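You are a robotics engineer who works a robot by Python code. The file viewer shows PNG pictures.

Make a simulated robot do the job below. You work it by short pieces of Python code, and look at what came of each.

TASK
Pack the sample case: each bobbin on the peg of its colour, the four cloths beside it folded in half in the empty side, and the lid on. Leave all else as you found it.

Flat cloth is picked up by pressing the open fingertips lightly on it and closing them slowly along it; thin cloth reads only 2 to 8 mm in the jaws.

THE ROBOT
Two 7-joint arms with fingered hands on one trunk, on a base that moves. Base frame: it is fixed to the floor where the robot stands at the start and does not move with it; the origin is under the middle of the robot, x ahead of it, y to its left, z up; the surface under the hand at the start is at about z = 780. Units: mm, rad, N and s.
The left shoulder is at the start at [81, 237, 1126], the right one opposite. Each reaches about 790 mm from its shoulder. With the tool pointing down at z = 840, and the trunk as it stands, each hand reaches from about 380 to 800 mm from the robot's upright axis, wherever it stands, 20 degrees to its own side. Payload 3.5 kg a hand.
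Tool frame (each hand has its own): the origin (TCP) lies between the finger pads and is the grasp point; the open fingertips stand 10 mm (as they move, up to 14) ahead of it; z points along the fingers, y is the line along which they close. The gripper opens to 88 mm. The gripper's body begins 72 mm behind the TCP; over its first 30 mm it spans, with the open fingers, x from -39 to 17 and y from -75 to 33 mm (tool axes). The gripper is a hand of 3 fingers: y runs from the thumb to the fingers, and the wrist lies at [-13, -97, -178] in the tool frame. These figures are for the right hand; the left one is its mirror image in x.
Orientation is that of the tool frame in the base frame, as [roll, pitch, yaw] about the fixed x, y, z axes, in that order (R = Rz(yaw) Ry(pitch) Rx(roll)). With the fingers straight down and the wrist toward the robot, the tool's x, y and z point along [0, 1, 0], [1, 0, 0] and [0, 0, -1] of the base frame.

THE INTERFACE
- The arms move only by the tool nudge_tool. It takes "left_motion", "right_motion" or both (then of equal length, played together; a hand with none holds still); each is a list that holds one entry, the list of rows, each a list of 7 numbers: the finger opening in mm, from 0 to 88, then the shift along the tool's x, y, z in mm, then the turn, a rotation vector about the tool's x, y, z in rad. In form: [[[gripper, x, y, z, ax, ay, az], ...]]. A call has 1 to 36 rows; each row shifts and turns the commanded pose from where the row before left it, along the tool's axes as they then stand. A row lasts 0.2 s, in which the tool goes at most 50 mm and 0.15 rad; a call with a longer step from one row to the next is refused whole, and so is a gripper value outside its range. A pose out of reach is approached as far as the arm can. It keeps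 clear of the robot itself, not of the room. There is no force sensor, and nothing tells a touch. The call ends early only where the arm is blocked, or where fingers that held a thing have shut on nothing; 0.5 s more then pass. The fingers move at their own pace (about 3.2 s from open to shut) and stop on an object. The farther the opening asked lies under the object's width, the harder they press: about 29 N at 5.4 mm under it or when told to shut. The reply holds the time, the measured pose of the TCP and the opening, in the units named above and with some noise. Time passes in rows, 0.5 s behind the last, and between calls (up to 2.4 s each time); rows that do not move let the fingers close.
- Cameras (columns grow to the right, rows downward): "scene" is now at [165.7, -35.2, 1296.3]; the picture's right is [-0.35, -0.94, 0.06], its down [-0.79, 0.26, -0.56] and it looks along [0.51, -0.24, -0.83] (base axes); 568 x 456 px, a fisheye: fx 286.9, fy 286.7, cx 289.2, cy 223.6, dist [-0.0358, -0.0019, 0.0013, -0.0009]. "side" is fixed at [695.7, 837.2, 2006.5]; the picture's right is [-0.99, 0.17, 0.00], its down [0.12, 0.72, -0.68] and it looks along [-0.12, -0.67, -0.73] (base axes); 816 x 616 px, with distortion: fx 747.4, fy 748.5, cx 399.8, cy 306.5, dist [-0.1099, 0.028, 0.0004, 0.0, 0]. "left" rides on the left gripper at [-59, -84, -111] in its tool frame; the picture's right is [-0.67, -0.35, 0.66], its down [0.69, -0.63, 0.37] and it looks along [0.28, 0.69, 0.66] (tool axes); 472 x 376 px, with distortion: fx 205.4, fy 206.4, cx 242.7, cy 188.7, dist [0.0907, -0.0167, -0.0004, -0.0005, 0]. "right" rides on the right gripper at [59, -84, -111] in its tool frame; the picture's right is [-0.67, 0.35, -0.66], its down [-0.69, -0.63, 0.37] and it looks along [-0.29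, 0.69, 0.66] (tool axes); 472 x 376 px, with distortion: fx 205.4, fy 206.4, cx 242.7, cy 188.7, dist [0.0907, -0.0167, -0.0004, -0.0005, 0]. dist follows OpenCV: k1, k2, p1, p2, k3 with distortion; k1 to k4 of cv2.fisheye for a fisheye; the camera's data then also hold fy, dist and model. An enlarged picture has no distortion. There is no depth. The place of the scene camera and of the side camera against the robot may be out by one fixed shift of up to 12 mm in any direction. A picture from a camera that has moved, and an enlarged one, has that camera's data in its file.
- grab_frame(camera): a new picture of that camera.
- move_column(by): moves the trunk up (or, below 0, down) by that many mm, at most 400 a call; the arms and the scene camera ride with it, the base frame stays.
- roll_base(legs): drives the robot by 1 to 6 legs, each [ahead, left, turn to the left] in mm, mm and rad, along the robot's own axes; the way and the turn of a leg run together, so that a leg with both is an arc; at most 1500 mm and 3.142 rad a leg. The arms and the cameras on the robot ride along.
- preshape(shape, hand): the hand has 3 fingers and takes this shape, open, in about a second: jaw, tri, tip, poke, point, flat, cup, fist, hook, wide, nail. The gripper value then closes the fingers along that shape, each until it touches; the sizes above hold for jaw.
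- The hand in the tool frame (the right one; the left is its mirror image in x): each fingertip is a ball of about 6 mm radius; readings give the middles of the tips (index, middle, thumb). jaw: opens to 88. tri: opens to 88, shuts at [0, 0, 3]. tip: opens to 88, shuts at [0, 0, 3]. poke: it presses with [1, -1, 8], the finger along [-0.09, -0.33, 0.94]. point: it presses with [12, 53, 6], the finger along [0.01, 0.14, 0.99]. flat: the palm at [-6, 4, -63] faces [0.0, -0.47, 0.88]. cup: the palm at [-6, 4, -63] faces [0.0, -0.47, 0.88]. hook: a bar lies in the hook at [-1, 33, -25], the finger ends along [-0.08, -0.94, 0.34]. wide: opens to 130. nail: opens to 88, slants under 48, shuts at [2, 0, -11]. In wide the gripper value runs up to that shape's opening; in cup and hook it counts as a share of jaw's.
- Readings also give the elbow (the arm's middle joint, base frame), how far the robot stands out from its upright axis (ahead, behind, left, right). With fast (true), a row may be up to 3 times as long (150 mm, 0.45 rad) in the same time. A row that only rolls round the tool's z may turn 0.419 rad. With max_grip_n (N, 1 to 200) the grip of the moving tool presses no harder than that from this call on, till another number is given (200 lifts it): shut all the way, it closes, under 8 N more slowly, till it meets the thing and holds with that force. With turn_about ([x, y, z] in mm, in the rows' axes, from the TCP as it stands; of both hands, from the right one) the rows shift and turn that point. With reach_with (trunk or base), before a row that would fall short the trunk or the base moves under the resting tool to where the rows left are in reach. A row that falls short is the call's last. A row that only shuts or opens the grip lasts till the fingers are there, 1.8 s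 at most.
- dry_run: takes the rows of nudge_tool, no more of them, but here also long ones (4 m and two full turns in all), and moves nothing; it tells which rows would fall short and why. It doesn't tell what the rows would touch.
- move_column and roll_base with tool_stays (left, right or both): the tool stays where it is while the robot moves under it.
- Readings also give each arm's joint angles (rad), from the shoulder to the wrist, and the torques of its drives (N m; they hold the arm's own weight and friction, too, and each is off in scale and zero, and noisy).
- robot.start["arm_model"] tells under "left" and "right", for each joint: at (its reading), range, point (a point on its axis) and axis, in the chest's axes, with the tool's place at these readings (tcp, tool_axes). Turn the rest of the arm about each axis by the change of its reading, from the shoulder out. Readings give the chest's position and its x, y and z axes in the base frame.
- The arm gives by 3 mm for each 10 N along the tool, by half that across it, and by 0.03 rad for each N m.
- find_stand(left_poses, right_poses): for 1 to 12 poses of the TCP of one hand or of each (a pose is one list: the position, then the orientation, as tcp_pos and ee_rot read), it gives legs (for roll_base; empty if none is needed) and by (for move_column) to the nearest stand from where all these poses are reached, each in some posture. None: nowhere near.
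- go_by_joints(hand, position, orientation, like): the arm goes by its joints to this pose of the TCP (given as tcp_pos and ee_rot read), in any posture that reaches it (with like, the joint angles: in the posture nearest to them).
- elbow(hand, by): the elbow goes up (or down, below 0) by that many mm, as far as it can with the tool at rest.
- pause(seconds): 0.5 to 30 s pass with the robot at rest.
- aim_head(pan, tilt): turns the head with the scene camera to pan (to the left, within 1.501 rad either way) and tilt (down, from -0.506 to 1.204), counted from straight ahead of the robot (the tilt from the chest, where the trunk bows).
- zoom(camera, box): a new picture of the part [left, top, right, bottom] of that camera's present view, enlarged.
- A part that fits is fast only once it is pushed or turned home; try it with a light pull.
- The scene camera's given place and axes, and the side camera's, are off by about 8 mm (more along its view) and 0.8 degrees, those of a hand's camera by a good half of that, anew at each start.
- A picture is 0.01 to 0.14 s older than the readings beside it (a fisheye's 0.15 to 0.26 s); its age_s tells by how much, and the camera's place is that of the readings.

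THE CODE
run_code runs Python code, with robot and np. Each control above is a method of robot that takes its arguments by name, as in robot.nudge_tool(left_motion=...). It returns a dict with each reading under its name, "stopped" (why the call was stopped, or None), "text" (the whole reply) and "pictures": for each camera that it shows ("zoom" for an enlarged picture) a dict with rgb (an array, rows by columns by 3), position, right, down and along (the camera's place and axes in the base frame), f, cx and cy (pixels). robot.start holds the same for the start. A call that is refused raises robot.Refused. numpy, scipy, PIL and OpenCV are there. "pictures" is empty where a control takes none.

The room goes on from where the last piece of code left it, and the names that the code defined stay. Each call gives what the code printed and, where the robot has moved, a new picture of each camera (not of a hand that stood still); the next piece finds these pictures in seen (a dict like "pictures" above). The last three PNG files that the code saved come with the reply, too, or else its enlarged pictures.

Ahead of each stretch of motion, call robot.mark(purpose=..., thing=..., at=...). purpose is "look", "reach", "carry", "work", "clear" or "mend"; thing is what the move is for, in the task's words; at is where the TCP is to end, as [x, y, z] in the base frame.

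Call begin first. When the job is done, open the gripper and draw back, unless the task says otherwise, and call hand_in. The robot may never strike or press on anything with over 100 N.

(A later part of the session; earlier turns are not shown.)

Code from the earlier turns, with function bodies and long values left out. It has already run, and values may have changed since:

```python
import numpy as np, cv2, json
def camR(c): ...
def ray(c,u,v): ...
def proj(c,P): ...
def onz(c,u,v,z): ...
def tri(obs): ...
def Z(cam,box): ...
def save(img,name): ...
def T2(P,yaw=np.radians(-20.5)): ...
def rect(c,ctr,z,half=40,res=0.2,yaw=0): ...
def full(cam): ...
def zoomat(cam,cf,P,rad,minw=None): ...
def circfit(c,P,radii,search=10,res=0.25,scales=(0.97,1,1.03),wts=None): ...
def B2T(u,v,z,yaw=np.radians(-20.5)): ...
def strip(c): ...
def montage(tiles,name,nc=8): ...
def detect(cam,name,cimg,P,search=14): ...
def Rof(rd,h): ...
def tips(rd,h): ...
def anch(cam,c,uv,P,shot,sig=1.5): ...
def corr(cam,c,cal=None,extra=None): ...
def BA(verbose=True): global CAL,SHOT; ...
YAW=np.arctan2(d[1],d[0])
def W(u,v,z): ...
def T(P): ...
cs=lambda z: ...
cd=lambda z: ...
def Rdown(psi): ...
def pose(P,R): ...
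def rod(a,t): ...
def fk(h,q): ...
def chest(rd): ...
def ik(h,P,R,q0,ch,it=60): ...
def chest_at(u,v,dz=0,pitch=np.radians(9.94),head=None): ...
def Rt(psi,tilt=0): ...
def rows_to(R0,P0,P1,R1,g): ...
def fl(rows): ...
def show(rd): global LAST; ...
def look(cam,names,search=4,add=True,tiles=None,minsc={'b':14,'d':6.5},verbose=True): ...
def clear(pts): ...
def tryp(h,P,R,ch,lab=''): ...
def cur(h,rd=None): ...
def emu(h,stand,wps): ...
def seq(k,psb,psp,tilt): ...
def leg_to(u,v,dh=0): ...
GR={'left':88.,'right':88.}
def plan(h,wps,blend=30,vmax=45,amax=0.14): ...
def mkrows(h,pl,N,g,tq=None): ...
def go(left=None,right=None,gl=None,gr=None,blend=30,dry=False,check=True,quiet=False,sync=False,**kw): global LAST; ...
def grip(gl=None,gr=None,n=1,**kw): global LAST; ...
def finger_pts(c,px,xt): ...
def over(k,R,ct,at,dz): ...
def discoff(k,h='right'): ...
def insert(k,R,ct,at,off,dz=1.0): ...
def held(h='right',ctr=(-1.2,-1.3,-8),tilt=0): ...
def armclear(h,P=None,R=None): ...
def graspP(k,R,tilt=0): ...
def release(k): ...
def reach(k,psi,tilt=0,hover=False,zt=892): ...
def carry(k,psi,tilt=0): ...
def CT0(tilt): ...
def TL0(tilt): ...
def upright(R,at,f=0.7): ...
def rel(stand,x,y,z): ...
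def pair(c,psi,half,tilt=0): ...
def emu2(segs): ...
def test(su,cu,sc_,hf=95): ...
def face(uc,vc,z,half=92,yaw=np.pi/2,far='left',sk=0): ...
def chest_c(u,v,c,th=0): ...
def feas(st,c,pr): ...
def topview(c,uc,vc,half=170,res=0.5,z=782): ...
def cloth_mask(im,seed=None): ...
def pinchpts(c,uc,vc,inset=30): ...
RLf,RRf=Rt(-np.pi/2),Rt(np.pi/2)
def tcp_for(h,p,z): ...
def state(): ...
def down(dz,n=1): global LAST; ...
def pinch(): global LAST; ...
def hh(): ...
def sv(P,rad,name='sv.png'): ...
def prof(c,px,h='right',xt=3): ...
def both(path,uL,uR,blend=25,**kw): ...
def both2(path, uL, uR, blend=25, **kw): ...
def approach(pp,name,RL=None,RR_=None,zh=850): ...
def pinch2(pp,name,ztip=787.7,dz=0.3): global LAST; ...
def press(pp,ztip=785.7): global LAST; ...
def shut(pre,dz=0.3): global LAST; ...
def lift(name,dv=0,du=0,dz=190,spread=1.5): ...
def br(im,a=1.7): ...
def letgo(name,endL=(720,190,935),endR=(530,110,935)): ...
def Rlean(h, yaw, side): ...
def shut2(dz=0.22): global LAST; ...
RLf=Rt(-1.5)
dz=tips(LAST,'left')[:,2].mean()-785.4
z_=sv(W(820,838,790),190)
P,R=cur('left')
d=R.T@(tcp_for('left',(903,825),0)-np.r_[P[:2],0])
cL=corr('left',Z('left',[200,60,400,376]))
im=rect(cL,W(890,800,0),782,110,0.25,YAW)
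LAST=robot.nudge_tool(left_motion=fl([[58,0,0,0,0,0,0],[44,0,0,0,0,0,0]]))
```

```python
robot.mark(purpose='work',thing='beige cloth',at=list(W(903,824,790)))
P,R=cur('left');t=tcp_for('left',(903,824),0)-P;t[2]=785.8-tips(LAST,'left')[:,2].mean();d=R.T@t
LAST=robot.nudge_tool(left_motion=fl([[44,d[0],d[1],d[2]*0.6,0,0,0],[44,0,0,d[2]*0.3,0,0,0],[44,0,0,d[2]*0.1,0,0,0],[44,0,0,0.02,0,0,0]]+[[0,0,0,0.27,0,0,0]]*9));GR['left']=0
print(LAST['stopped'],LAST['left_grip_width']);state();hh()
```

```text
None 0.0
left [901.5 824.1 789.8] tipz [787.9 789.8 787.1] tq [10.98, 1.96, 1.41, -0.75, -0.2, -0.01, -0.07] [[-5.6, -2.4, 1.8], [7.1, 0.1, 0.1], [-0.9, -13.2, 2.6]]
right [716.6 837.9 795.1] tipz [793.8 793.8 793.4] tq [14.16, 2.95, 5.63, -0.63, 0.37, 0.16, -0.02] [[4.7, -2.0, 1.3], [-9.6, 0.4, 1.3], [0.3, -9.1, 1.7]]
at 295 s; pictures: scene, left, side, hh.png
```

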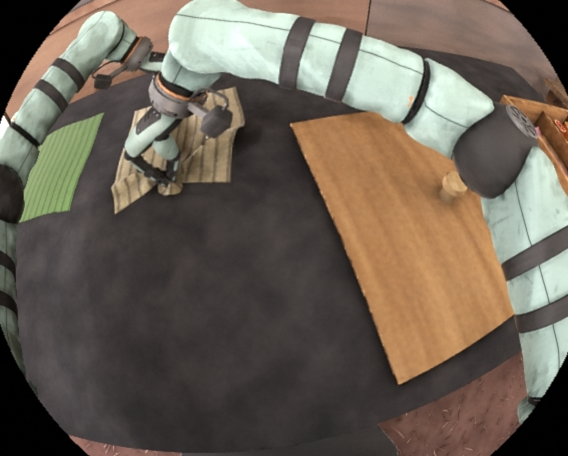

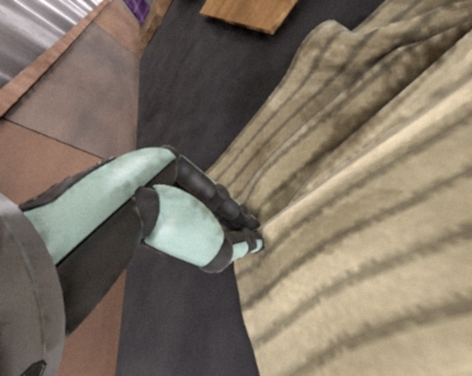

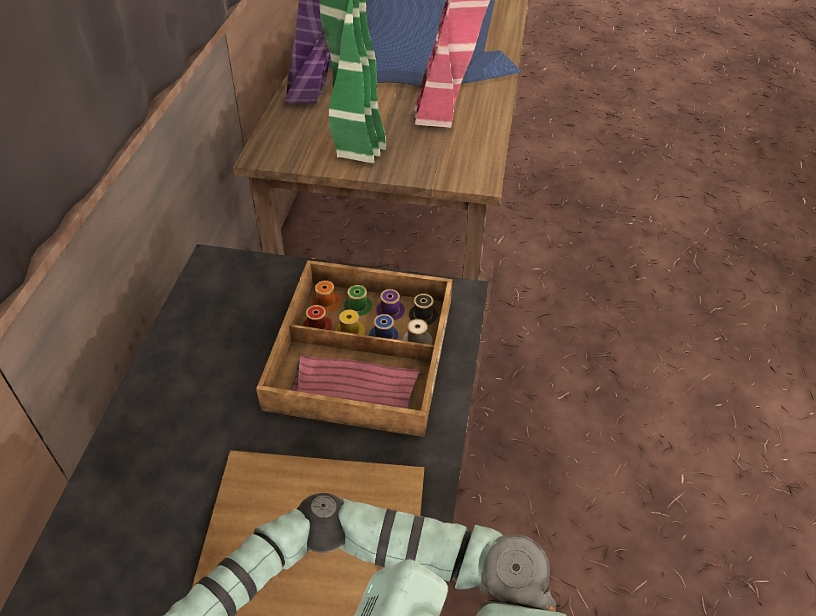

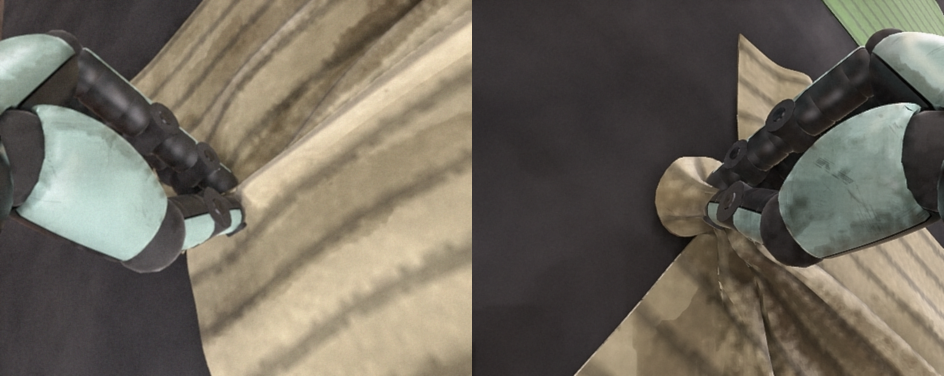

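```python
def lift2(name,du,dv,zend=976,slack=1.0):
    PL,RL=cur('left');PR,RR_=cur('right')
    eL=PL+W(du-slack,dv,0);eR=PR+W(du+slack,dv,0);eL[2]=zend+3;eR[2]=zend+2
    robot.mark(purpose='carry',thing=name,at=list(eL))
    a=lambda P,e,f,z:np.r_[(P+(e-P)*f)[:2],z]
    go(left=[(a(PL,eL,0,820),RL,9),(a(PL,eL,0.25,910),RL,20),(eL,RL,22)],right=[(a(PR,eR,0,820),RR_,9),(a(PR,eR,0.25,910),RR_,20),(eR,RR_,22)],sync=True)
    state();z=sv((cur('left')[0]+cur('right')[0])/2-[0,0,60],150)
    a=Z('right',[100,170,380,376]);b_=Z('left',[200,60,472,300])
    save(np.hstack([cv2.resize(a['rgb'],None,fx=1.2,fy=1.2),cv2.resize(b_['rgb'],None,fx=1.2,fy=1.2)]),'hh.png');return z
z_=lift2('beige cloth',-50,-70)
```

```text
t 298.7 stopped: None
  left T [851.8 753.8 975.9] g 0.0 elbow [ 645.  996. 1017.] q [2.29, 0.86, -1.02, 0.84, 2.59, -1.93, -0.03]
  right T [668.2 766.6 977.9] g 0.0 elbow [ 538.  449. 1036.] q [2.4, 0.68, -1.06, 1.35, 2.66, -1.67, 0.09]
  base [143.9 784.8] -0.198 trunk [-22.0, 433.0]
   ["left joints allow a turn about the tool's z of: [0.175, -2.443]", "right joints allow a turn about the tool's z of: [2.443, -0.349]"]
  err left [ 1.2 -0.3 -3.1] [1. 2. 0.] rows 14
  err right [ 0.5 -1.2 -0.1] [ 1.  2. -2.] rows 14
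left [851.8 753.8 975.9] tipz [974.9 974.6 973.2] tq [14.8, 1.58, 3.82, -0.9, 0.1, 0.38, -0.03] [[-4.6, -1.4, 1.0], [6.4, 0.4, 1.3], [-0.9, -13.2, 2.6]]
right [668.2 766.6 977.9] tipz [976.6 976.6 976.2] tq [12.8, 3.28, 5.13, -2.17, 0.25, 0.19, -0.02] [[4.7, -2.0, 1.3], [-9.6, 0.4, 1.3], [0.3, -9.1, 1.7]]
at 301 s; pictures: scene, right, left, side, sv.png, hh.png
```

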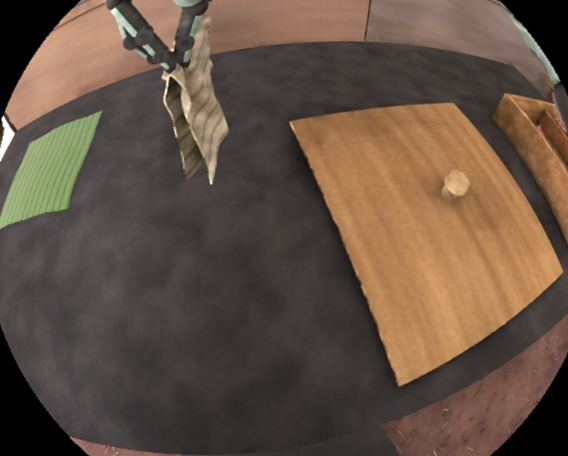

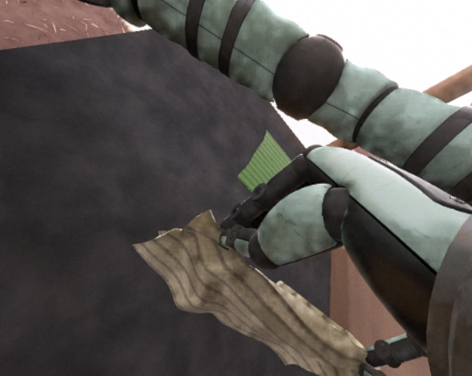

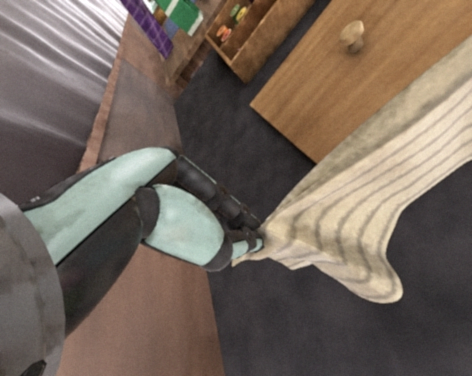

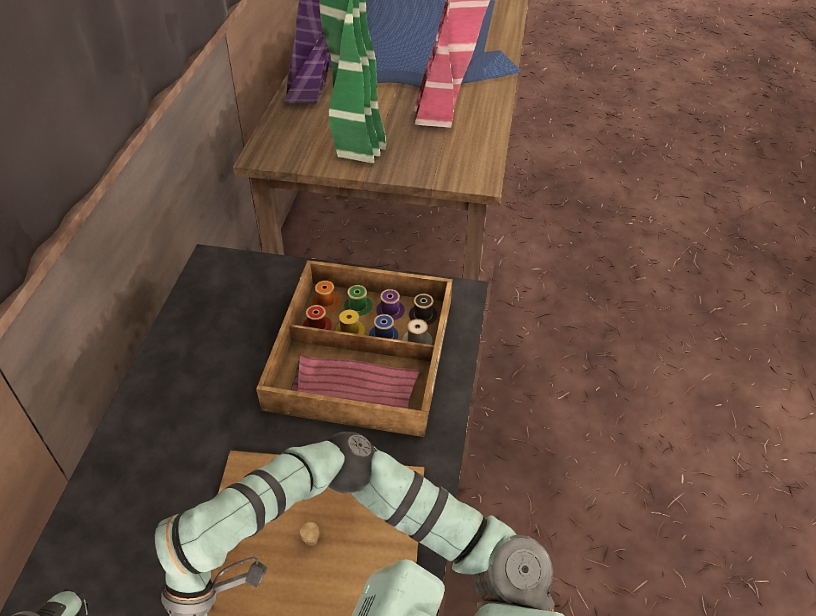

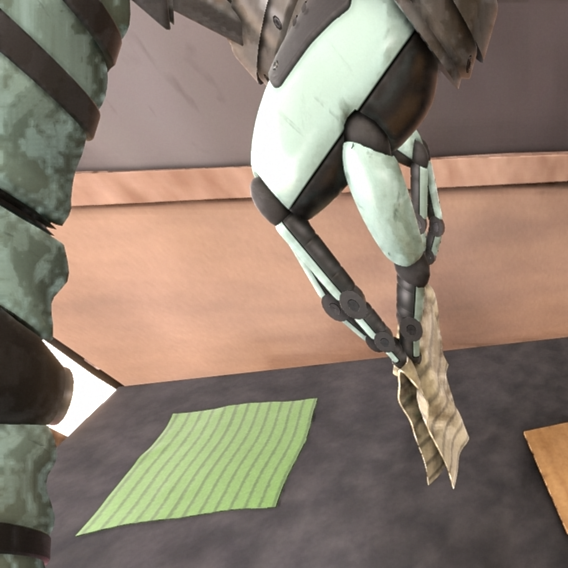

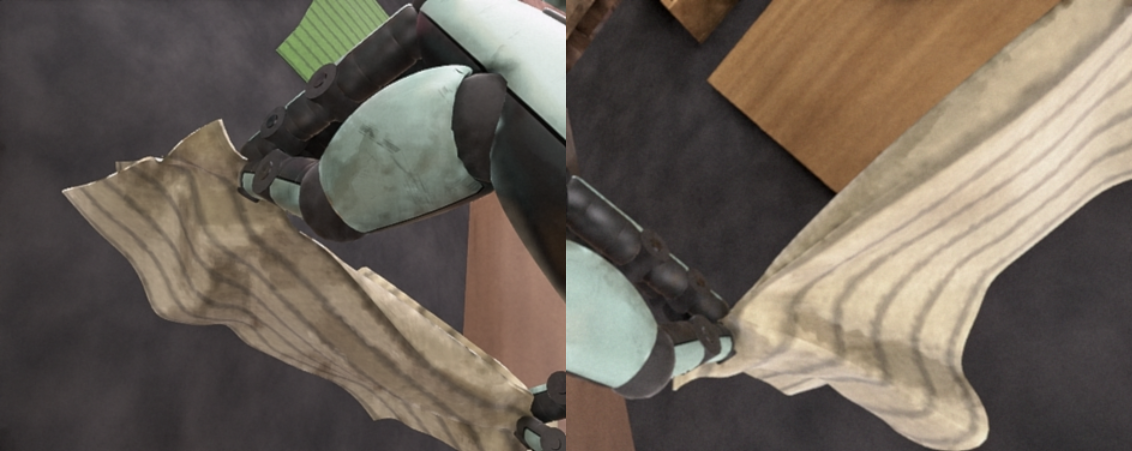

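```python
fl_,fr=corr('left',full('left')),corr('right',full('right'));fs=corr('scene',full('scene'))
print('near corners',T(tri([(fs,211,184),(fr,133,243)])[0]),T(tri([(fs,187,179),(fr,160,231)])[0]))
for p in [(402,290),(390,302),(398,208),(470,165),(290,268)]: print('left hem',p,T(onz(fl_,*p,868)))
for p in [(175,305),(210,312),(250,338),(283,362)]: print('right hem',p,T(onz(fr,*p,868)))
def prs(v,z,a=0,b=0,uc=624,hf=92): return (W(uc+hf,v,z),Rt(-1.5,a)),(W(uc-hf,v,z),Rt(np.pi/2,-b))
for st_ in [(0,150,-0.2),(0,200,-0.2),(10,240,-0.2),(-20,200,-0.2),(20,200,-0.25)]:
    print(st_,'toward divider',emu2([(st_,prs(*p)) for p in [(265,976),(268,900),(170,887),(105,830),(76,812,0.2,0.1)]]))
    print(st_,'toward wall',emu2([(st_,prs(*p)) for p in [(100,976),(-12,968,.3),(-5,925,.35),(60,885,.28),(163,812,-.1,-.25)]]))
save(np.zeros((8,8,3),np.uint8),'n.png')
```

```text
near corners [632.7 758.  862.3] [645.5 782.6 861.9]
left hem (402, 290) [805.2 812.  868. ]
left hem (390, 302) [817.7 815.3 868. ]
left hem (398, 208) [764.  761.6 868. ]
left hem (470, 165) [709.8 761.9 868. ]
left hem (290, 268) [881.  754.6 868. ]
right hem (175, 305) [701.  733.6 868. ]
right hem (210, 312) [740.2 746.3 868. ]
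right hem (250, 338) [802.8 749.9 868. ]
right hem (283, 362) [862.7 751.6 868. ]
(0, 150, -0.2) toward divider ['every row is in reach']
(0, 150, -0.2) toward wall ['every row is in reach']
(0, 200, -0.2) toward divider ['every row is in reach']
(0, 200, -0.2) toward wall ['left hand would fall short: row 2 (row 2: the arm is stretched; short by 36.0 mm and 0.087 rad; another posture of the arm reaches the last pose']
(10, 240, -0.2) toward divider ['every row is in reach']
(10, 240, -0.2) toward wall ['left hand would fall short: row 1, 2 (row 1: the arm is stretched; short by 12.0 mm and 0.0 rad; another posture of the arm reaches the last pose', 'right hand would fall short: row 2 (row 2: joint 5 at its end (1 is at the shoulder); short by 26.0 mm and 0.0 rad; another posture of the arm reaches the last pose']
(-20, 200, -0.2) toward divider ['every row is in reach']
(-20, 200, -0.2) toward wall ['left hand would fall short: row 1, 2 (row 1: the arm is stretched; short by 25.0 mm and 0.0 rad; another posture of the arm reaches the last pose']
(20, 200, -0.25) toward divider ['every row is in reach']
(20, 200, -0.25) toward wall ['every row is in reach']
at 301 s; pictures: scene, side, n.png
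```

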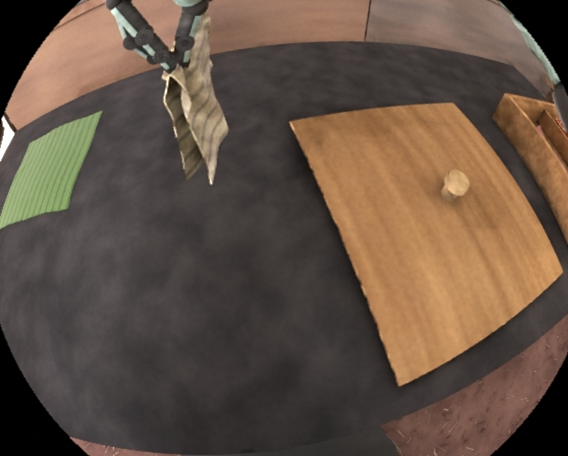

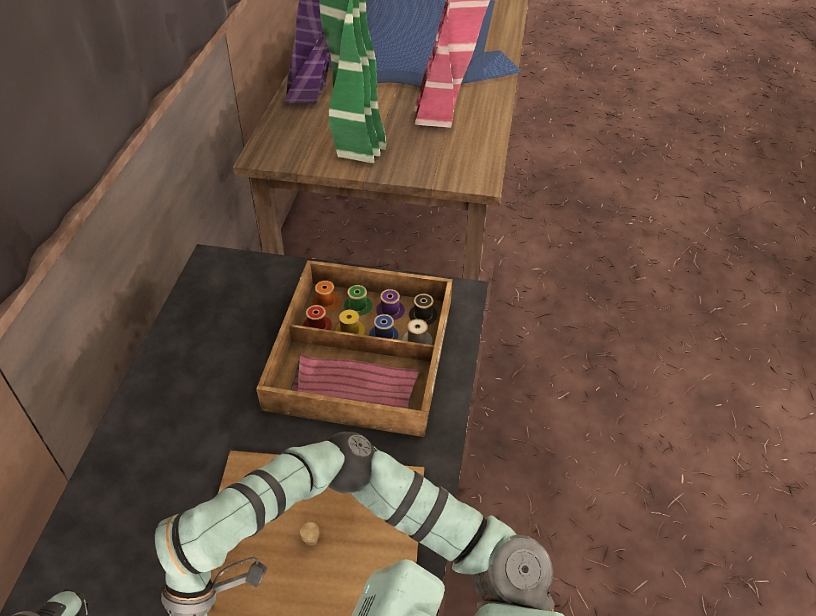

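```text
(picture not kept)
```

```python
robot.mark(purpose='carry',thing='beige cloth',at=list(W(718,210,976)))
r=robot.roll_base(legs=[leg_to(14,235,-0.2)]);show(r);state()
z_=sv(W(623,170,880),170)
K1=zoomat('side',corr('side',full('side')),W(625,180,880),190);save(K1['rgb'],'k1.png')
```

```text
t 304.2 stopped: None
  left T [721.5 201.9 975.6] g 0.0 elbow [ 517.  447. 1017.] q [2.29, 0.86, -1.02, 0.84, 2.59, -1.93, -0.03]
  right T [538.2 216.3 977.8] g 0.0 elbow [ 406.  -99. 1036.] q [2.4, 0.68, -1.06, 1.35, 2.66, -1.67, 0.09]
  base [ 17.5 234.3] -0.202 trunk [-20.0, 435.0]
left [721.5 201.9 975.6] tipz [974.6 974.3 972.9] tq [14.94, 1.49, 3.72, -1.14, 0.13, 0.4, -0.11] [[-4.6, -1.4, 1.0], [6.4, 0.4, 1.3], [-0.9, -13.2, 2.6]]
right [538.2 216.3 977.8] tipz [976.5 976.5 976.1] tq [12.91, 3.67, 5.17, -2.01, 0.21, 0.27, -0.04] [[4.7, -2.0, 1.3], [-9.6, 0.4, 1.3], [0.3, -9.1, 1.7]]
at 306 s; pictures: scene, right, left, side, sv.png, k1.png
```

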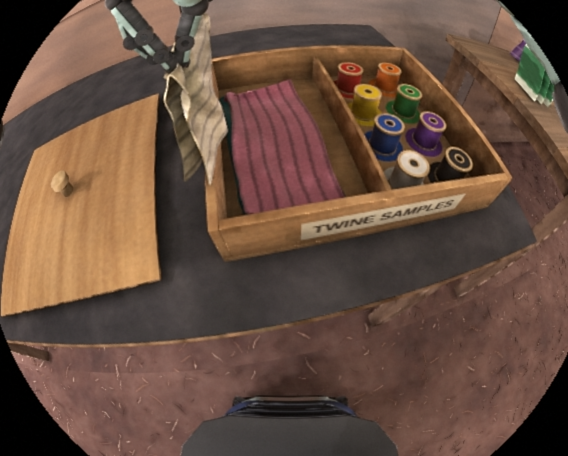

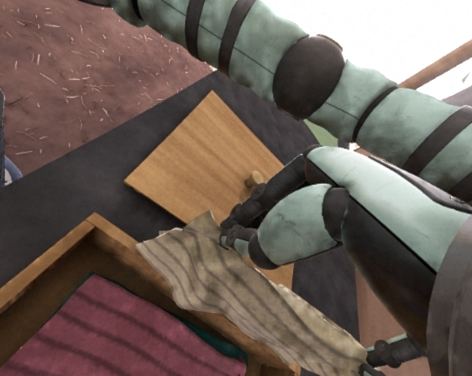

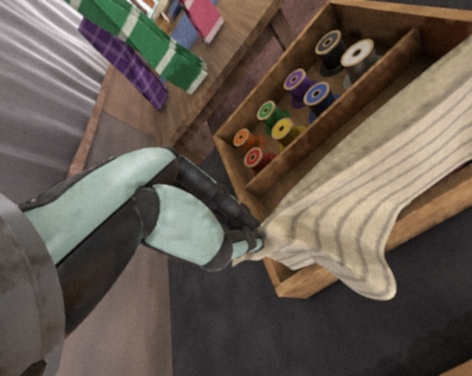

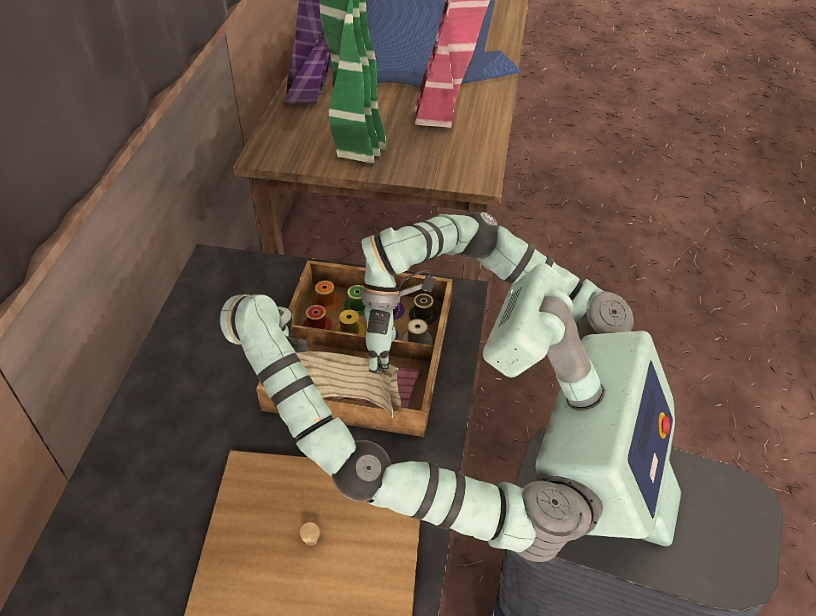

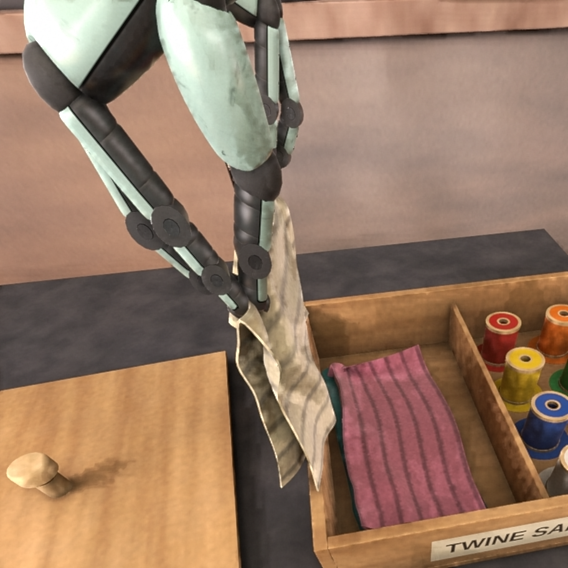

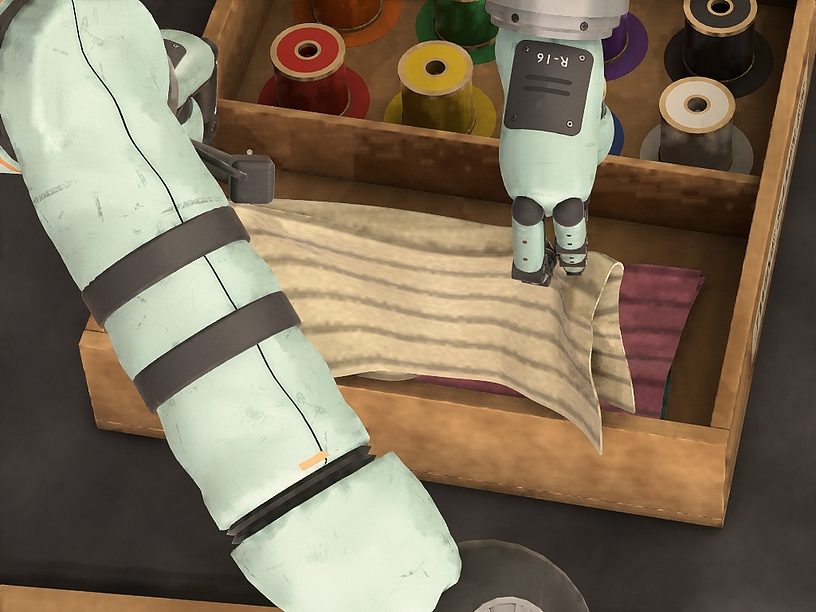

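```python
def lay(path,uL,uR,oL,oR,yawL=-1.5,blend=18):
    return go(left=[(W(uL,v+oL,z),Rt(yawL,a),s) for v,z,s,a,b in path],right=[(W(uR,v+oR,z),Rt(np.pi/2,-b),s) for v,z,s,a,b in path],sync=True,blend=blend)
uL,uR=717.5,532.5
robot.mark(purpose='carry',thing='beige cloth',at=list(W(uL,66,814)))
lay([(262,972,20,0,0),(262,908,20,0,0),(165,892,16,0,0),(98,826,13,0.15,0.05),(73,814,10,0.2,0.1)],uL,uR,-7,5)
z_=sv(W(623,120,800),170)
K1=zoomat('side',corr('side',full('side')),W(625,120,810),190);save(K1['rgb'],'k1.png')
```

```text
t 311.9 stopped: None
  left T [717.8  66.7 813.9] g 0.0 elbow [536. 413. 905.] q [1.94, 0.66, -0.94, 1.05, 2.16, -1.29, -0.22]
  right T [532.5  77.7 813.8] g 0.0 elbow [ 368. -222.  942.] q [1.96, 1.04, -1.06, 1.79, 2.46, -1.56, -0.1]
  base [ 17.5 234.5] -0.2 trunk [-20.0, 435.0]
   ["left joints allow a turn about the tool's z of: [0.349, -2.443]", "right joints allow a turn about the tool's z of: [2.793, -0.524]"]
  err left [ 0.3  0.7 -0.1] [-3. -2. -2.] rows 23
  err right [ 0.  -0.3 -0.2] [6. 0. 0.] rows 23
at 312 s; pictures: scene, right, left, side, sv.png, k1.png
```

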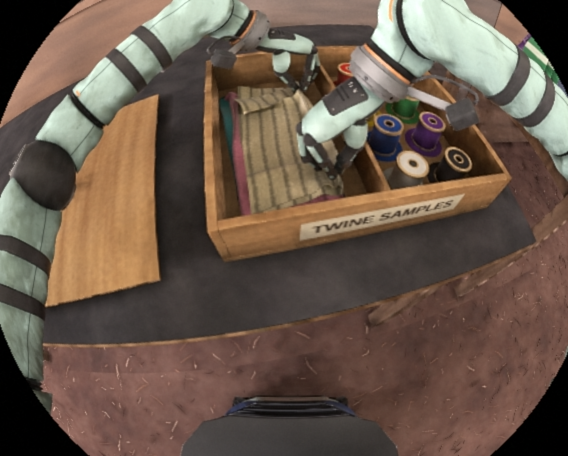

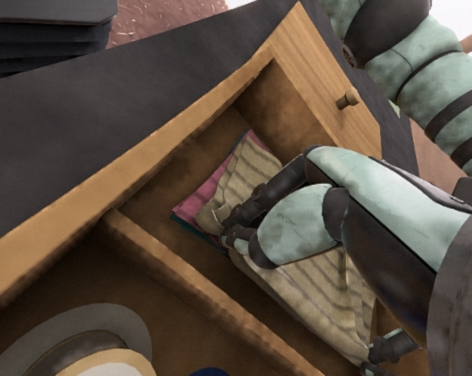

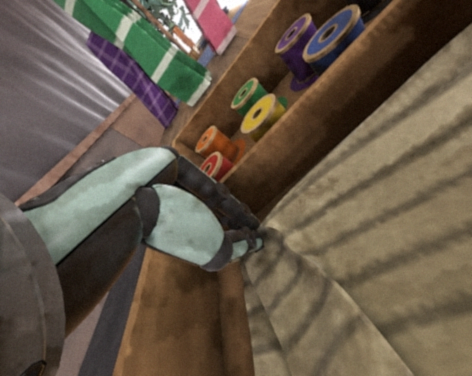

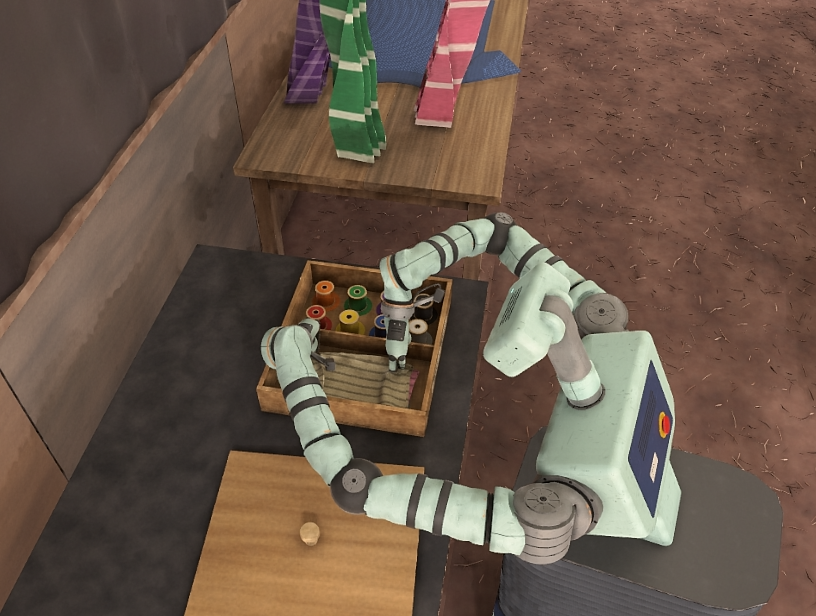

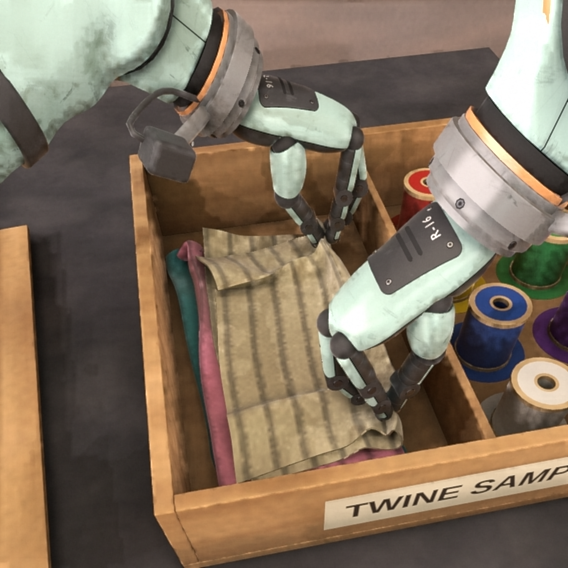

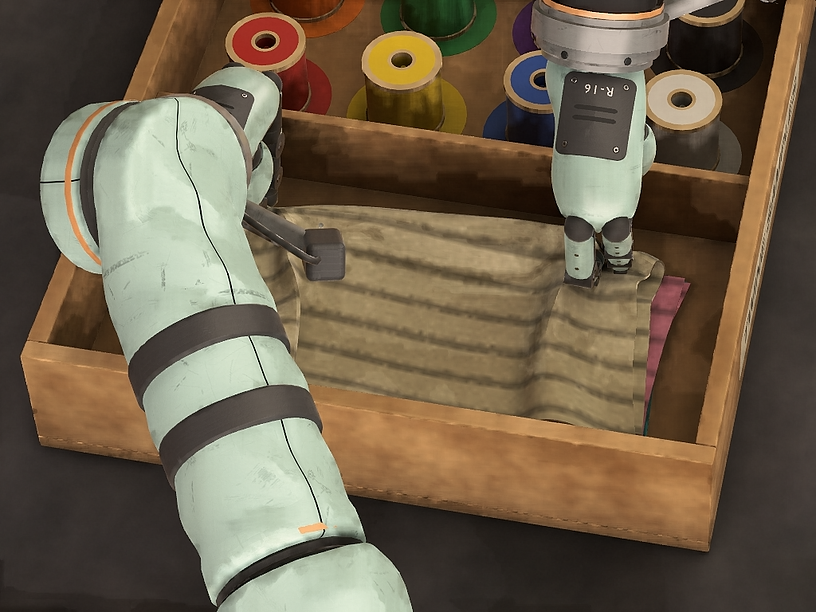

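```python
robot.mark(purpose='clear',thing='beige cloth',at=list(W(740,190,935)))
grip(gl=20,gr=22)
PL,RL=cur('left');PR,RR_=cur('right')
go(left=[(PL+W(0,2,35),RL,12),(W(722,85,895),RLf,30),(W(745,190,935),RLf,35)],right=[(PR+W(0,0,35),RR_,12),(W(533,75,895),RRf,30),(W(545,45,935),RRf,35)],gl=lambda s:20 if s<1.5 else 44,gr=lambda s:22 if s<1.5 else 44,sync=True)
z_=sv(W(623,120,800),170)
K1=zoomat('side',corr('side',full('side')),W(625,120,810),190);save(br(K1['rgb'],1.2),'k1.png')
save(np.hstack([br(full('left')['rgb'],1.3),br(full('right')['rgb'],1.3)]),'hh.png')
```

```text
grip t 313.2 None [('left', 20.3, [718.0, 68.3, 814.2]), ('right', 21.7, [532.6, 78.5, 813.9])]
t 316.2 stopped: None
  left T [744.7 188.2 935.1] g 42.3 elbow [524. 425. 995.] q [2.22, 0.77, -0.97, 0.74, 2.48, -1.9, -0.11]
  right T [545.   46.1 935.5] g 42.7 elbow [ 356. -220.  996.] q [2.17, 1.09, -1.02, 1.55, 2.81, -1.8, -0.1]
  base [ 17.5 234.5] -0.2 trunk [-20.0, 435.0]
   ["left joints allow a turn about the tool's z of: [0.175, -2.443]", "right joints allow a turn about the tool's z of: [2.793, -0.175]"]
  err left [-0.3 -1.8  0.1] [4. 2. 1.] rows 9
  err right [-0.   1.1  0.5] [-6.  2.  0.] rows 9
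at 316 s; pictures: scene, right, left, side, sv.png, k1.png, hh.png
```

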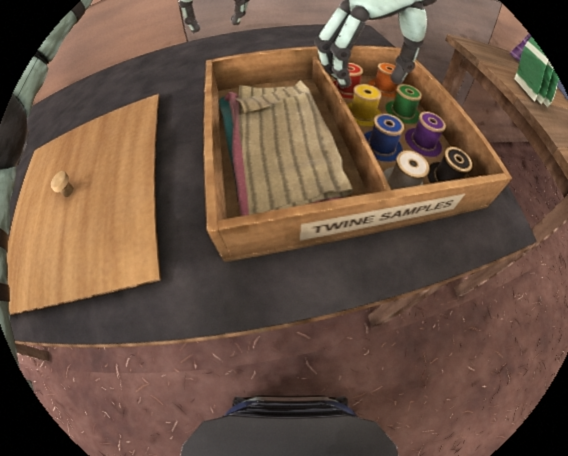

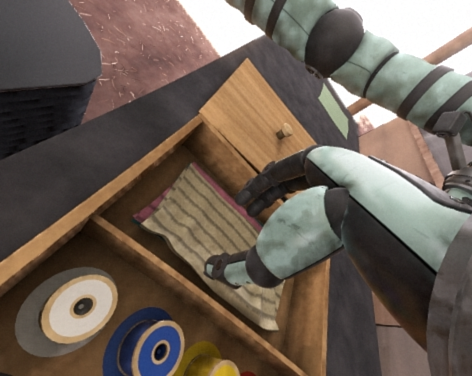

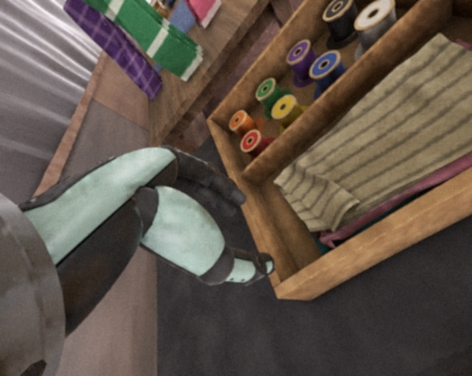

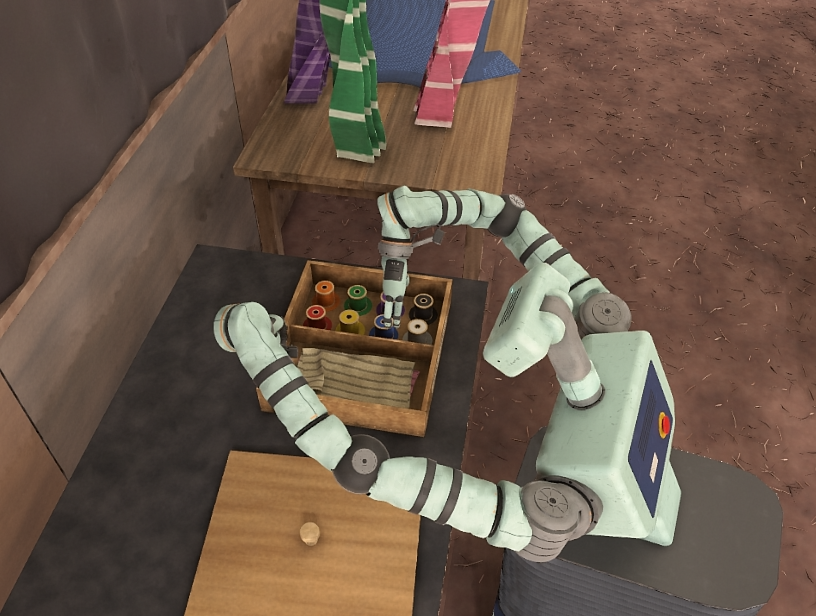

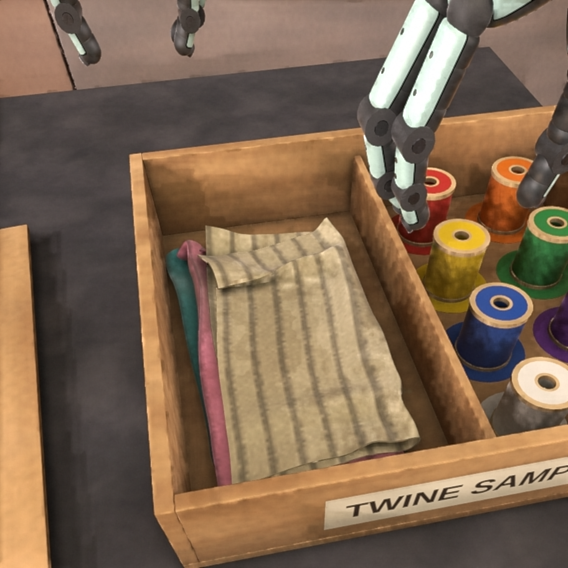

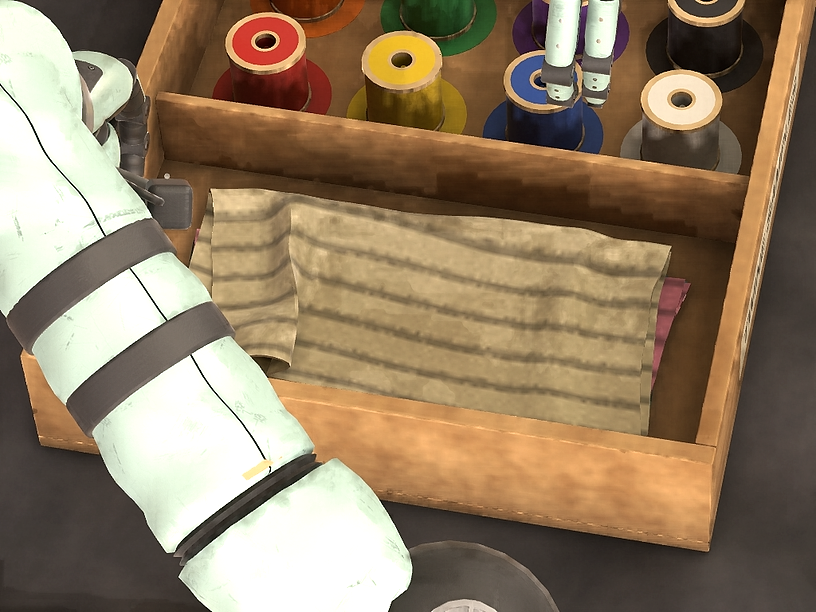

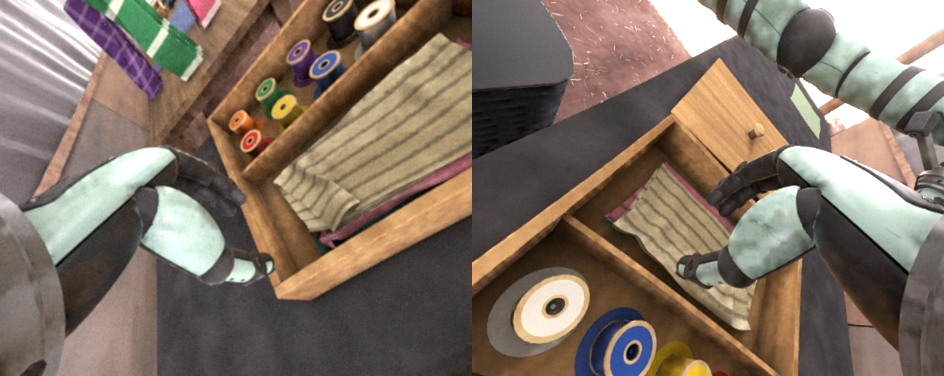

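```python
zl=corr('left',Z('left',[262,160,382,256]));zs2=sv(W(700,140,810),65,'s2.png')
save(cv2.resize(br(zl['rgb'],1.5),None,fx=1.8,fy=1.8),'hh.png')
```

```text
at 316 s; pictures: s2.png, hh.png
```

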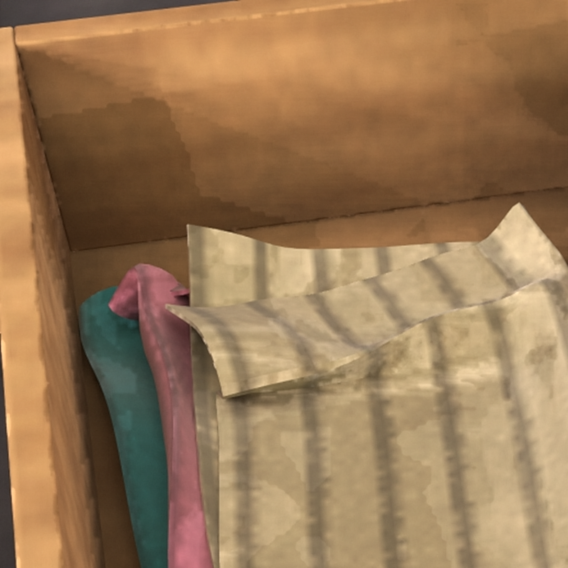

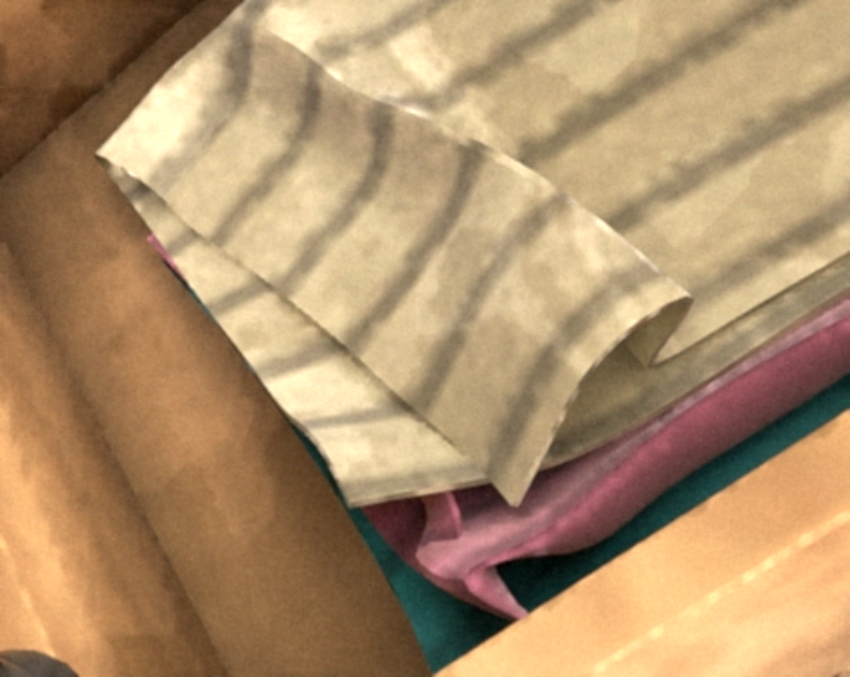

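```python
for n,p,q in [('bottom corner',(188,225),(348,507)),('top corner',(166,306),(516,506)),('lip',(224,397),(692,298)),('fold corner',(519,204),(97,154)),('pink wad',(140,266),(440,570))]:
    P,e=tri([(zs2,*p),(zl,q[0]/1.8,q[1]/1.8)]);print(n,T(P),e)
print('pleat foot',T(onz(zl,650/1.8,366/1.8,803)))
```

```text
bottom corner [734.3 167.2 820.2] [0.2, 0.2]
top corner [714.3 177.9 809.2] [0.1, 0.1]
lip [674.  165.8 806.8] [0.4, 0.4]
fold corner [742.4  65.  808.1] [0.1, 0.1]
pink wad [728.5 182.4 813.9] [1.2, 1.2]
pleat foot [685.5 168.9 803. ]
at 316 s; pictures: none, as the robot has not moved
```

```python
robot.mark(purpose='work',thing='beige cloth',at=list(W(706,158,812)))
Rs=Rt(-1.5,-0.05)
go(left=[(W(648,156,860),Rs,35),(W(648,156,811.5),Rs,16),(W(706,156,812.5),Rs,11),(W(708,160,880),Rs,25),(W(745,190,935),RLf,35)],gl=lambda s:8 if s<4 else 44,blend=8)
zl=corr('left',Z('left',[262,160,382,256]));zs2=sv(W(700,140,810),65,'s2.png')
save(cv2.resize(br(zl['rgb'],1.5),None,fx=1.8,fy=1.8),'hh.png')
```

```text
t 320.2 stopped: None
  left T [744.6 190.3 934.8] g 42.7 elbow [524. 426. 993.] q [2.22, 0.78, -0.95, 0.74, 2.48, -1.91, -0.1]
  right T [545.1  45.7 934.9] g 42.7 elbow [ 356. -220.  995.] q [2.17, 1.09, -1.02, 1.55, 2.81, -1.8, -0.1]
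  base [ 17.5 234.5] -0.2 trunk [-20.0, 435.0]
   ["left joints allow a turn about the tool's z of: [0.175, -2.443]"]
  err left [-0.4  0.3 -0.2] [3. 4. 1.] rows 18
at 320 s; pictures: scene, side, s2.png, hh.png
```

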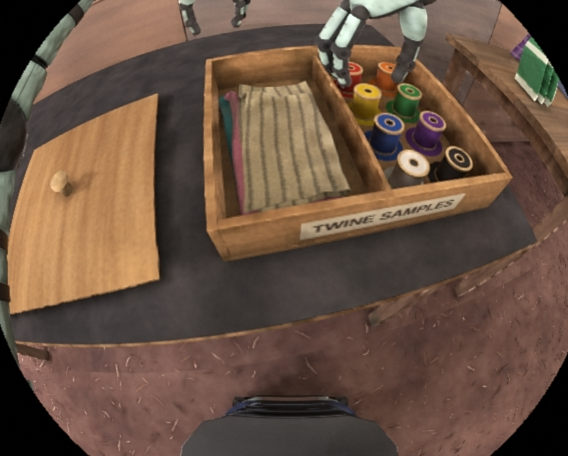

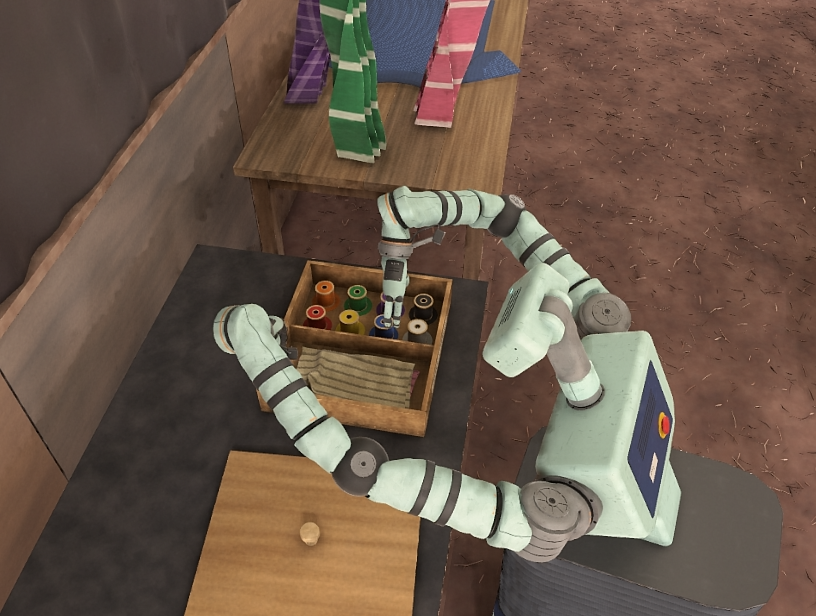

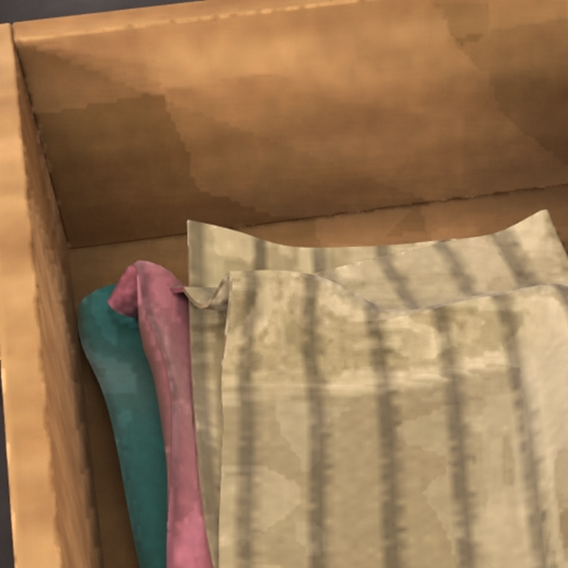

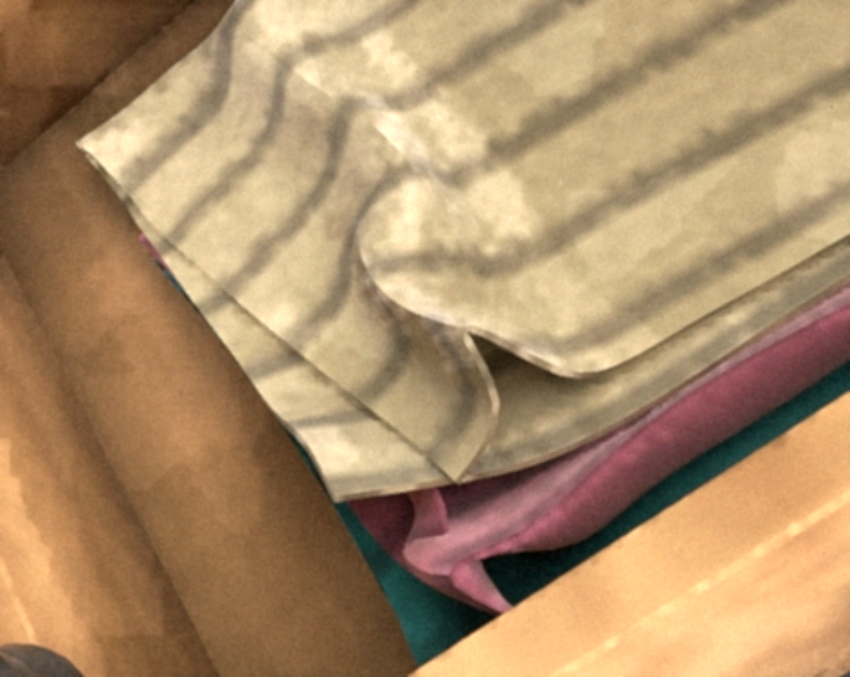

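```python
import inspect
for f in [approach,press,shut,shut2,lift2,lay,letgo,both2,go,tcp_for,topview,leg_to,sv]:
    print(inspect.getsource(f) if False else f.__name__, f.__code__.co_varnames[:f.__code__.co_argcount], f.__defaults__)
a=full('side'); b=full('scene')
save(a['rgb'],'side.png'); save(b['rgb'],'scene.png')
state()
```

```text
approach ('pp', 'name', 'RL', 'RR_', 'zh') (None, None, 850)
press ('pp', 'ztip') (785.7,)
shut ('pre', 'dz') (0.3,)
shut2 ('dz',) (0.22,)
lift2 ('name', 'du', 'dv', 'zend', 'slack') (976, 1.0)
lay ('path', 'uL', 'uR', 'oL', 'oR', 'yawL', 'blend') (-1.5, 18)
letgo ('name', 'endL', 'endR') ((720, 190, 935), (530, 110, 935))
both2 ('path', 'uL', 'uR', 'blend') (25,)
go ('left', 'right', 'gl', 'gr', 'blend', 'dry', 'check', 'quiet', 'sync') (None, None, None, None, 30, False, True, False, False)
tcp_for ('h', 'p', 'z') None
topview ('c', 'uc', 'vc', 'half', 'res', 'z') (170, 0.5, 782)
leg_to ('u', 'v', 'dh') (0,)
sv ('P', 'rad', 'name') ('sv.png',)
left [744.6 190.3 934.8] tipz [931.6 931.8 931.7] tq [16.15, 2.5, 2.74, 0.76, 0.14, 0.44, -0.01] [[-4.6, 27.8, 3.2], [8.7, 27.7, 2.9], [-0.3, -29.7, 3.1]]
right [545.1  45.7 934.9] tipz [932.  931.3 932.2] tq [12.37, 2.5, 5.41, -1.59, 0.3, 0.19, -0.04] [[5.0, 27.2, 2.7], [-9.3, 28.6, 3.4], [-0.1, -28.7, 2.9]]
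at 320 s; pictures: side.png, scene.png
```

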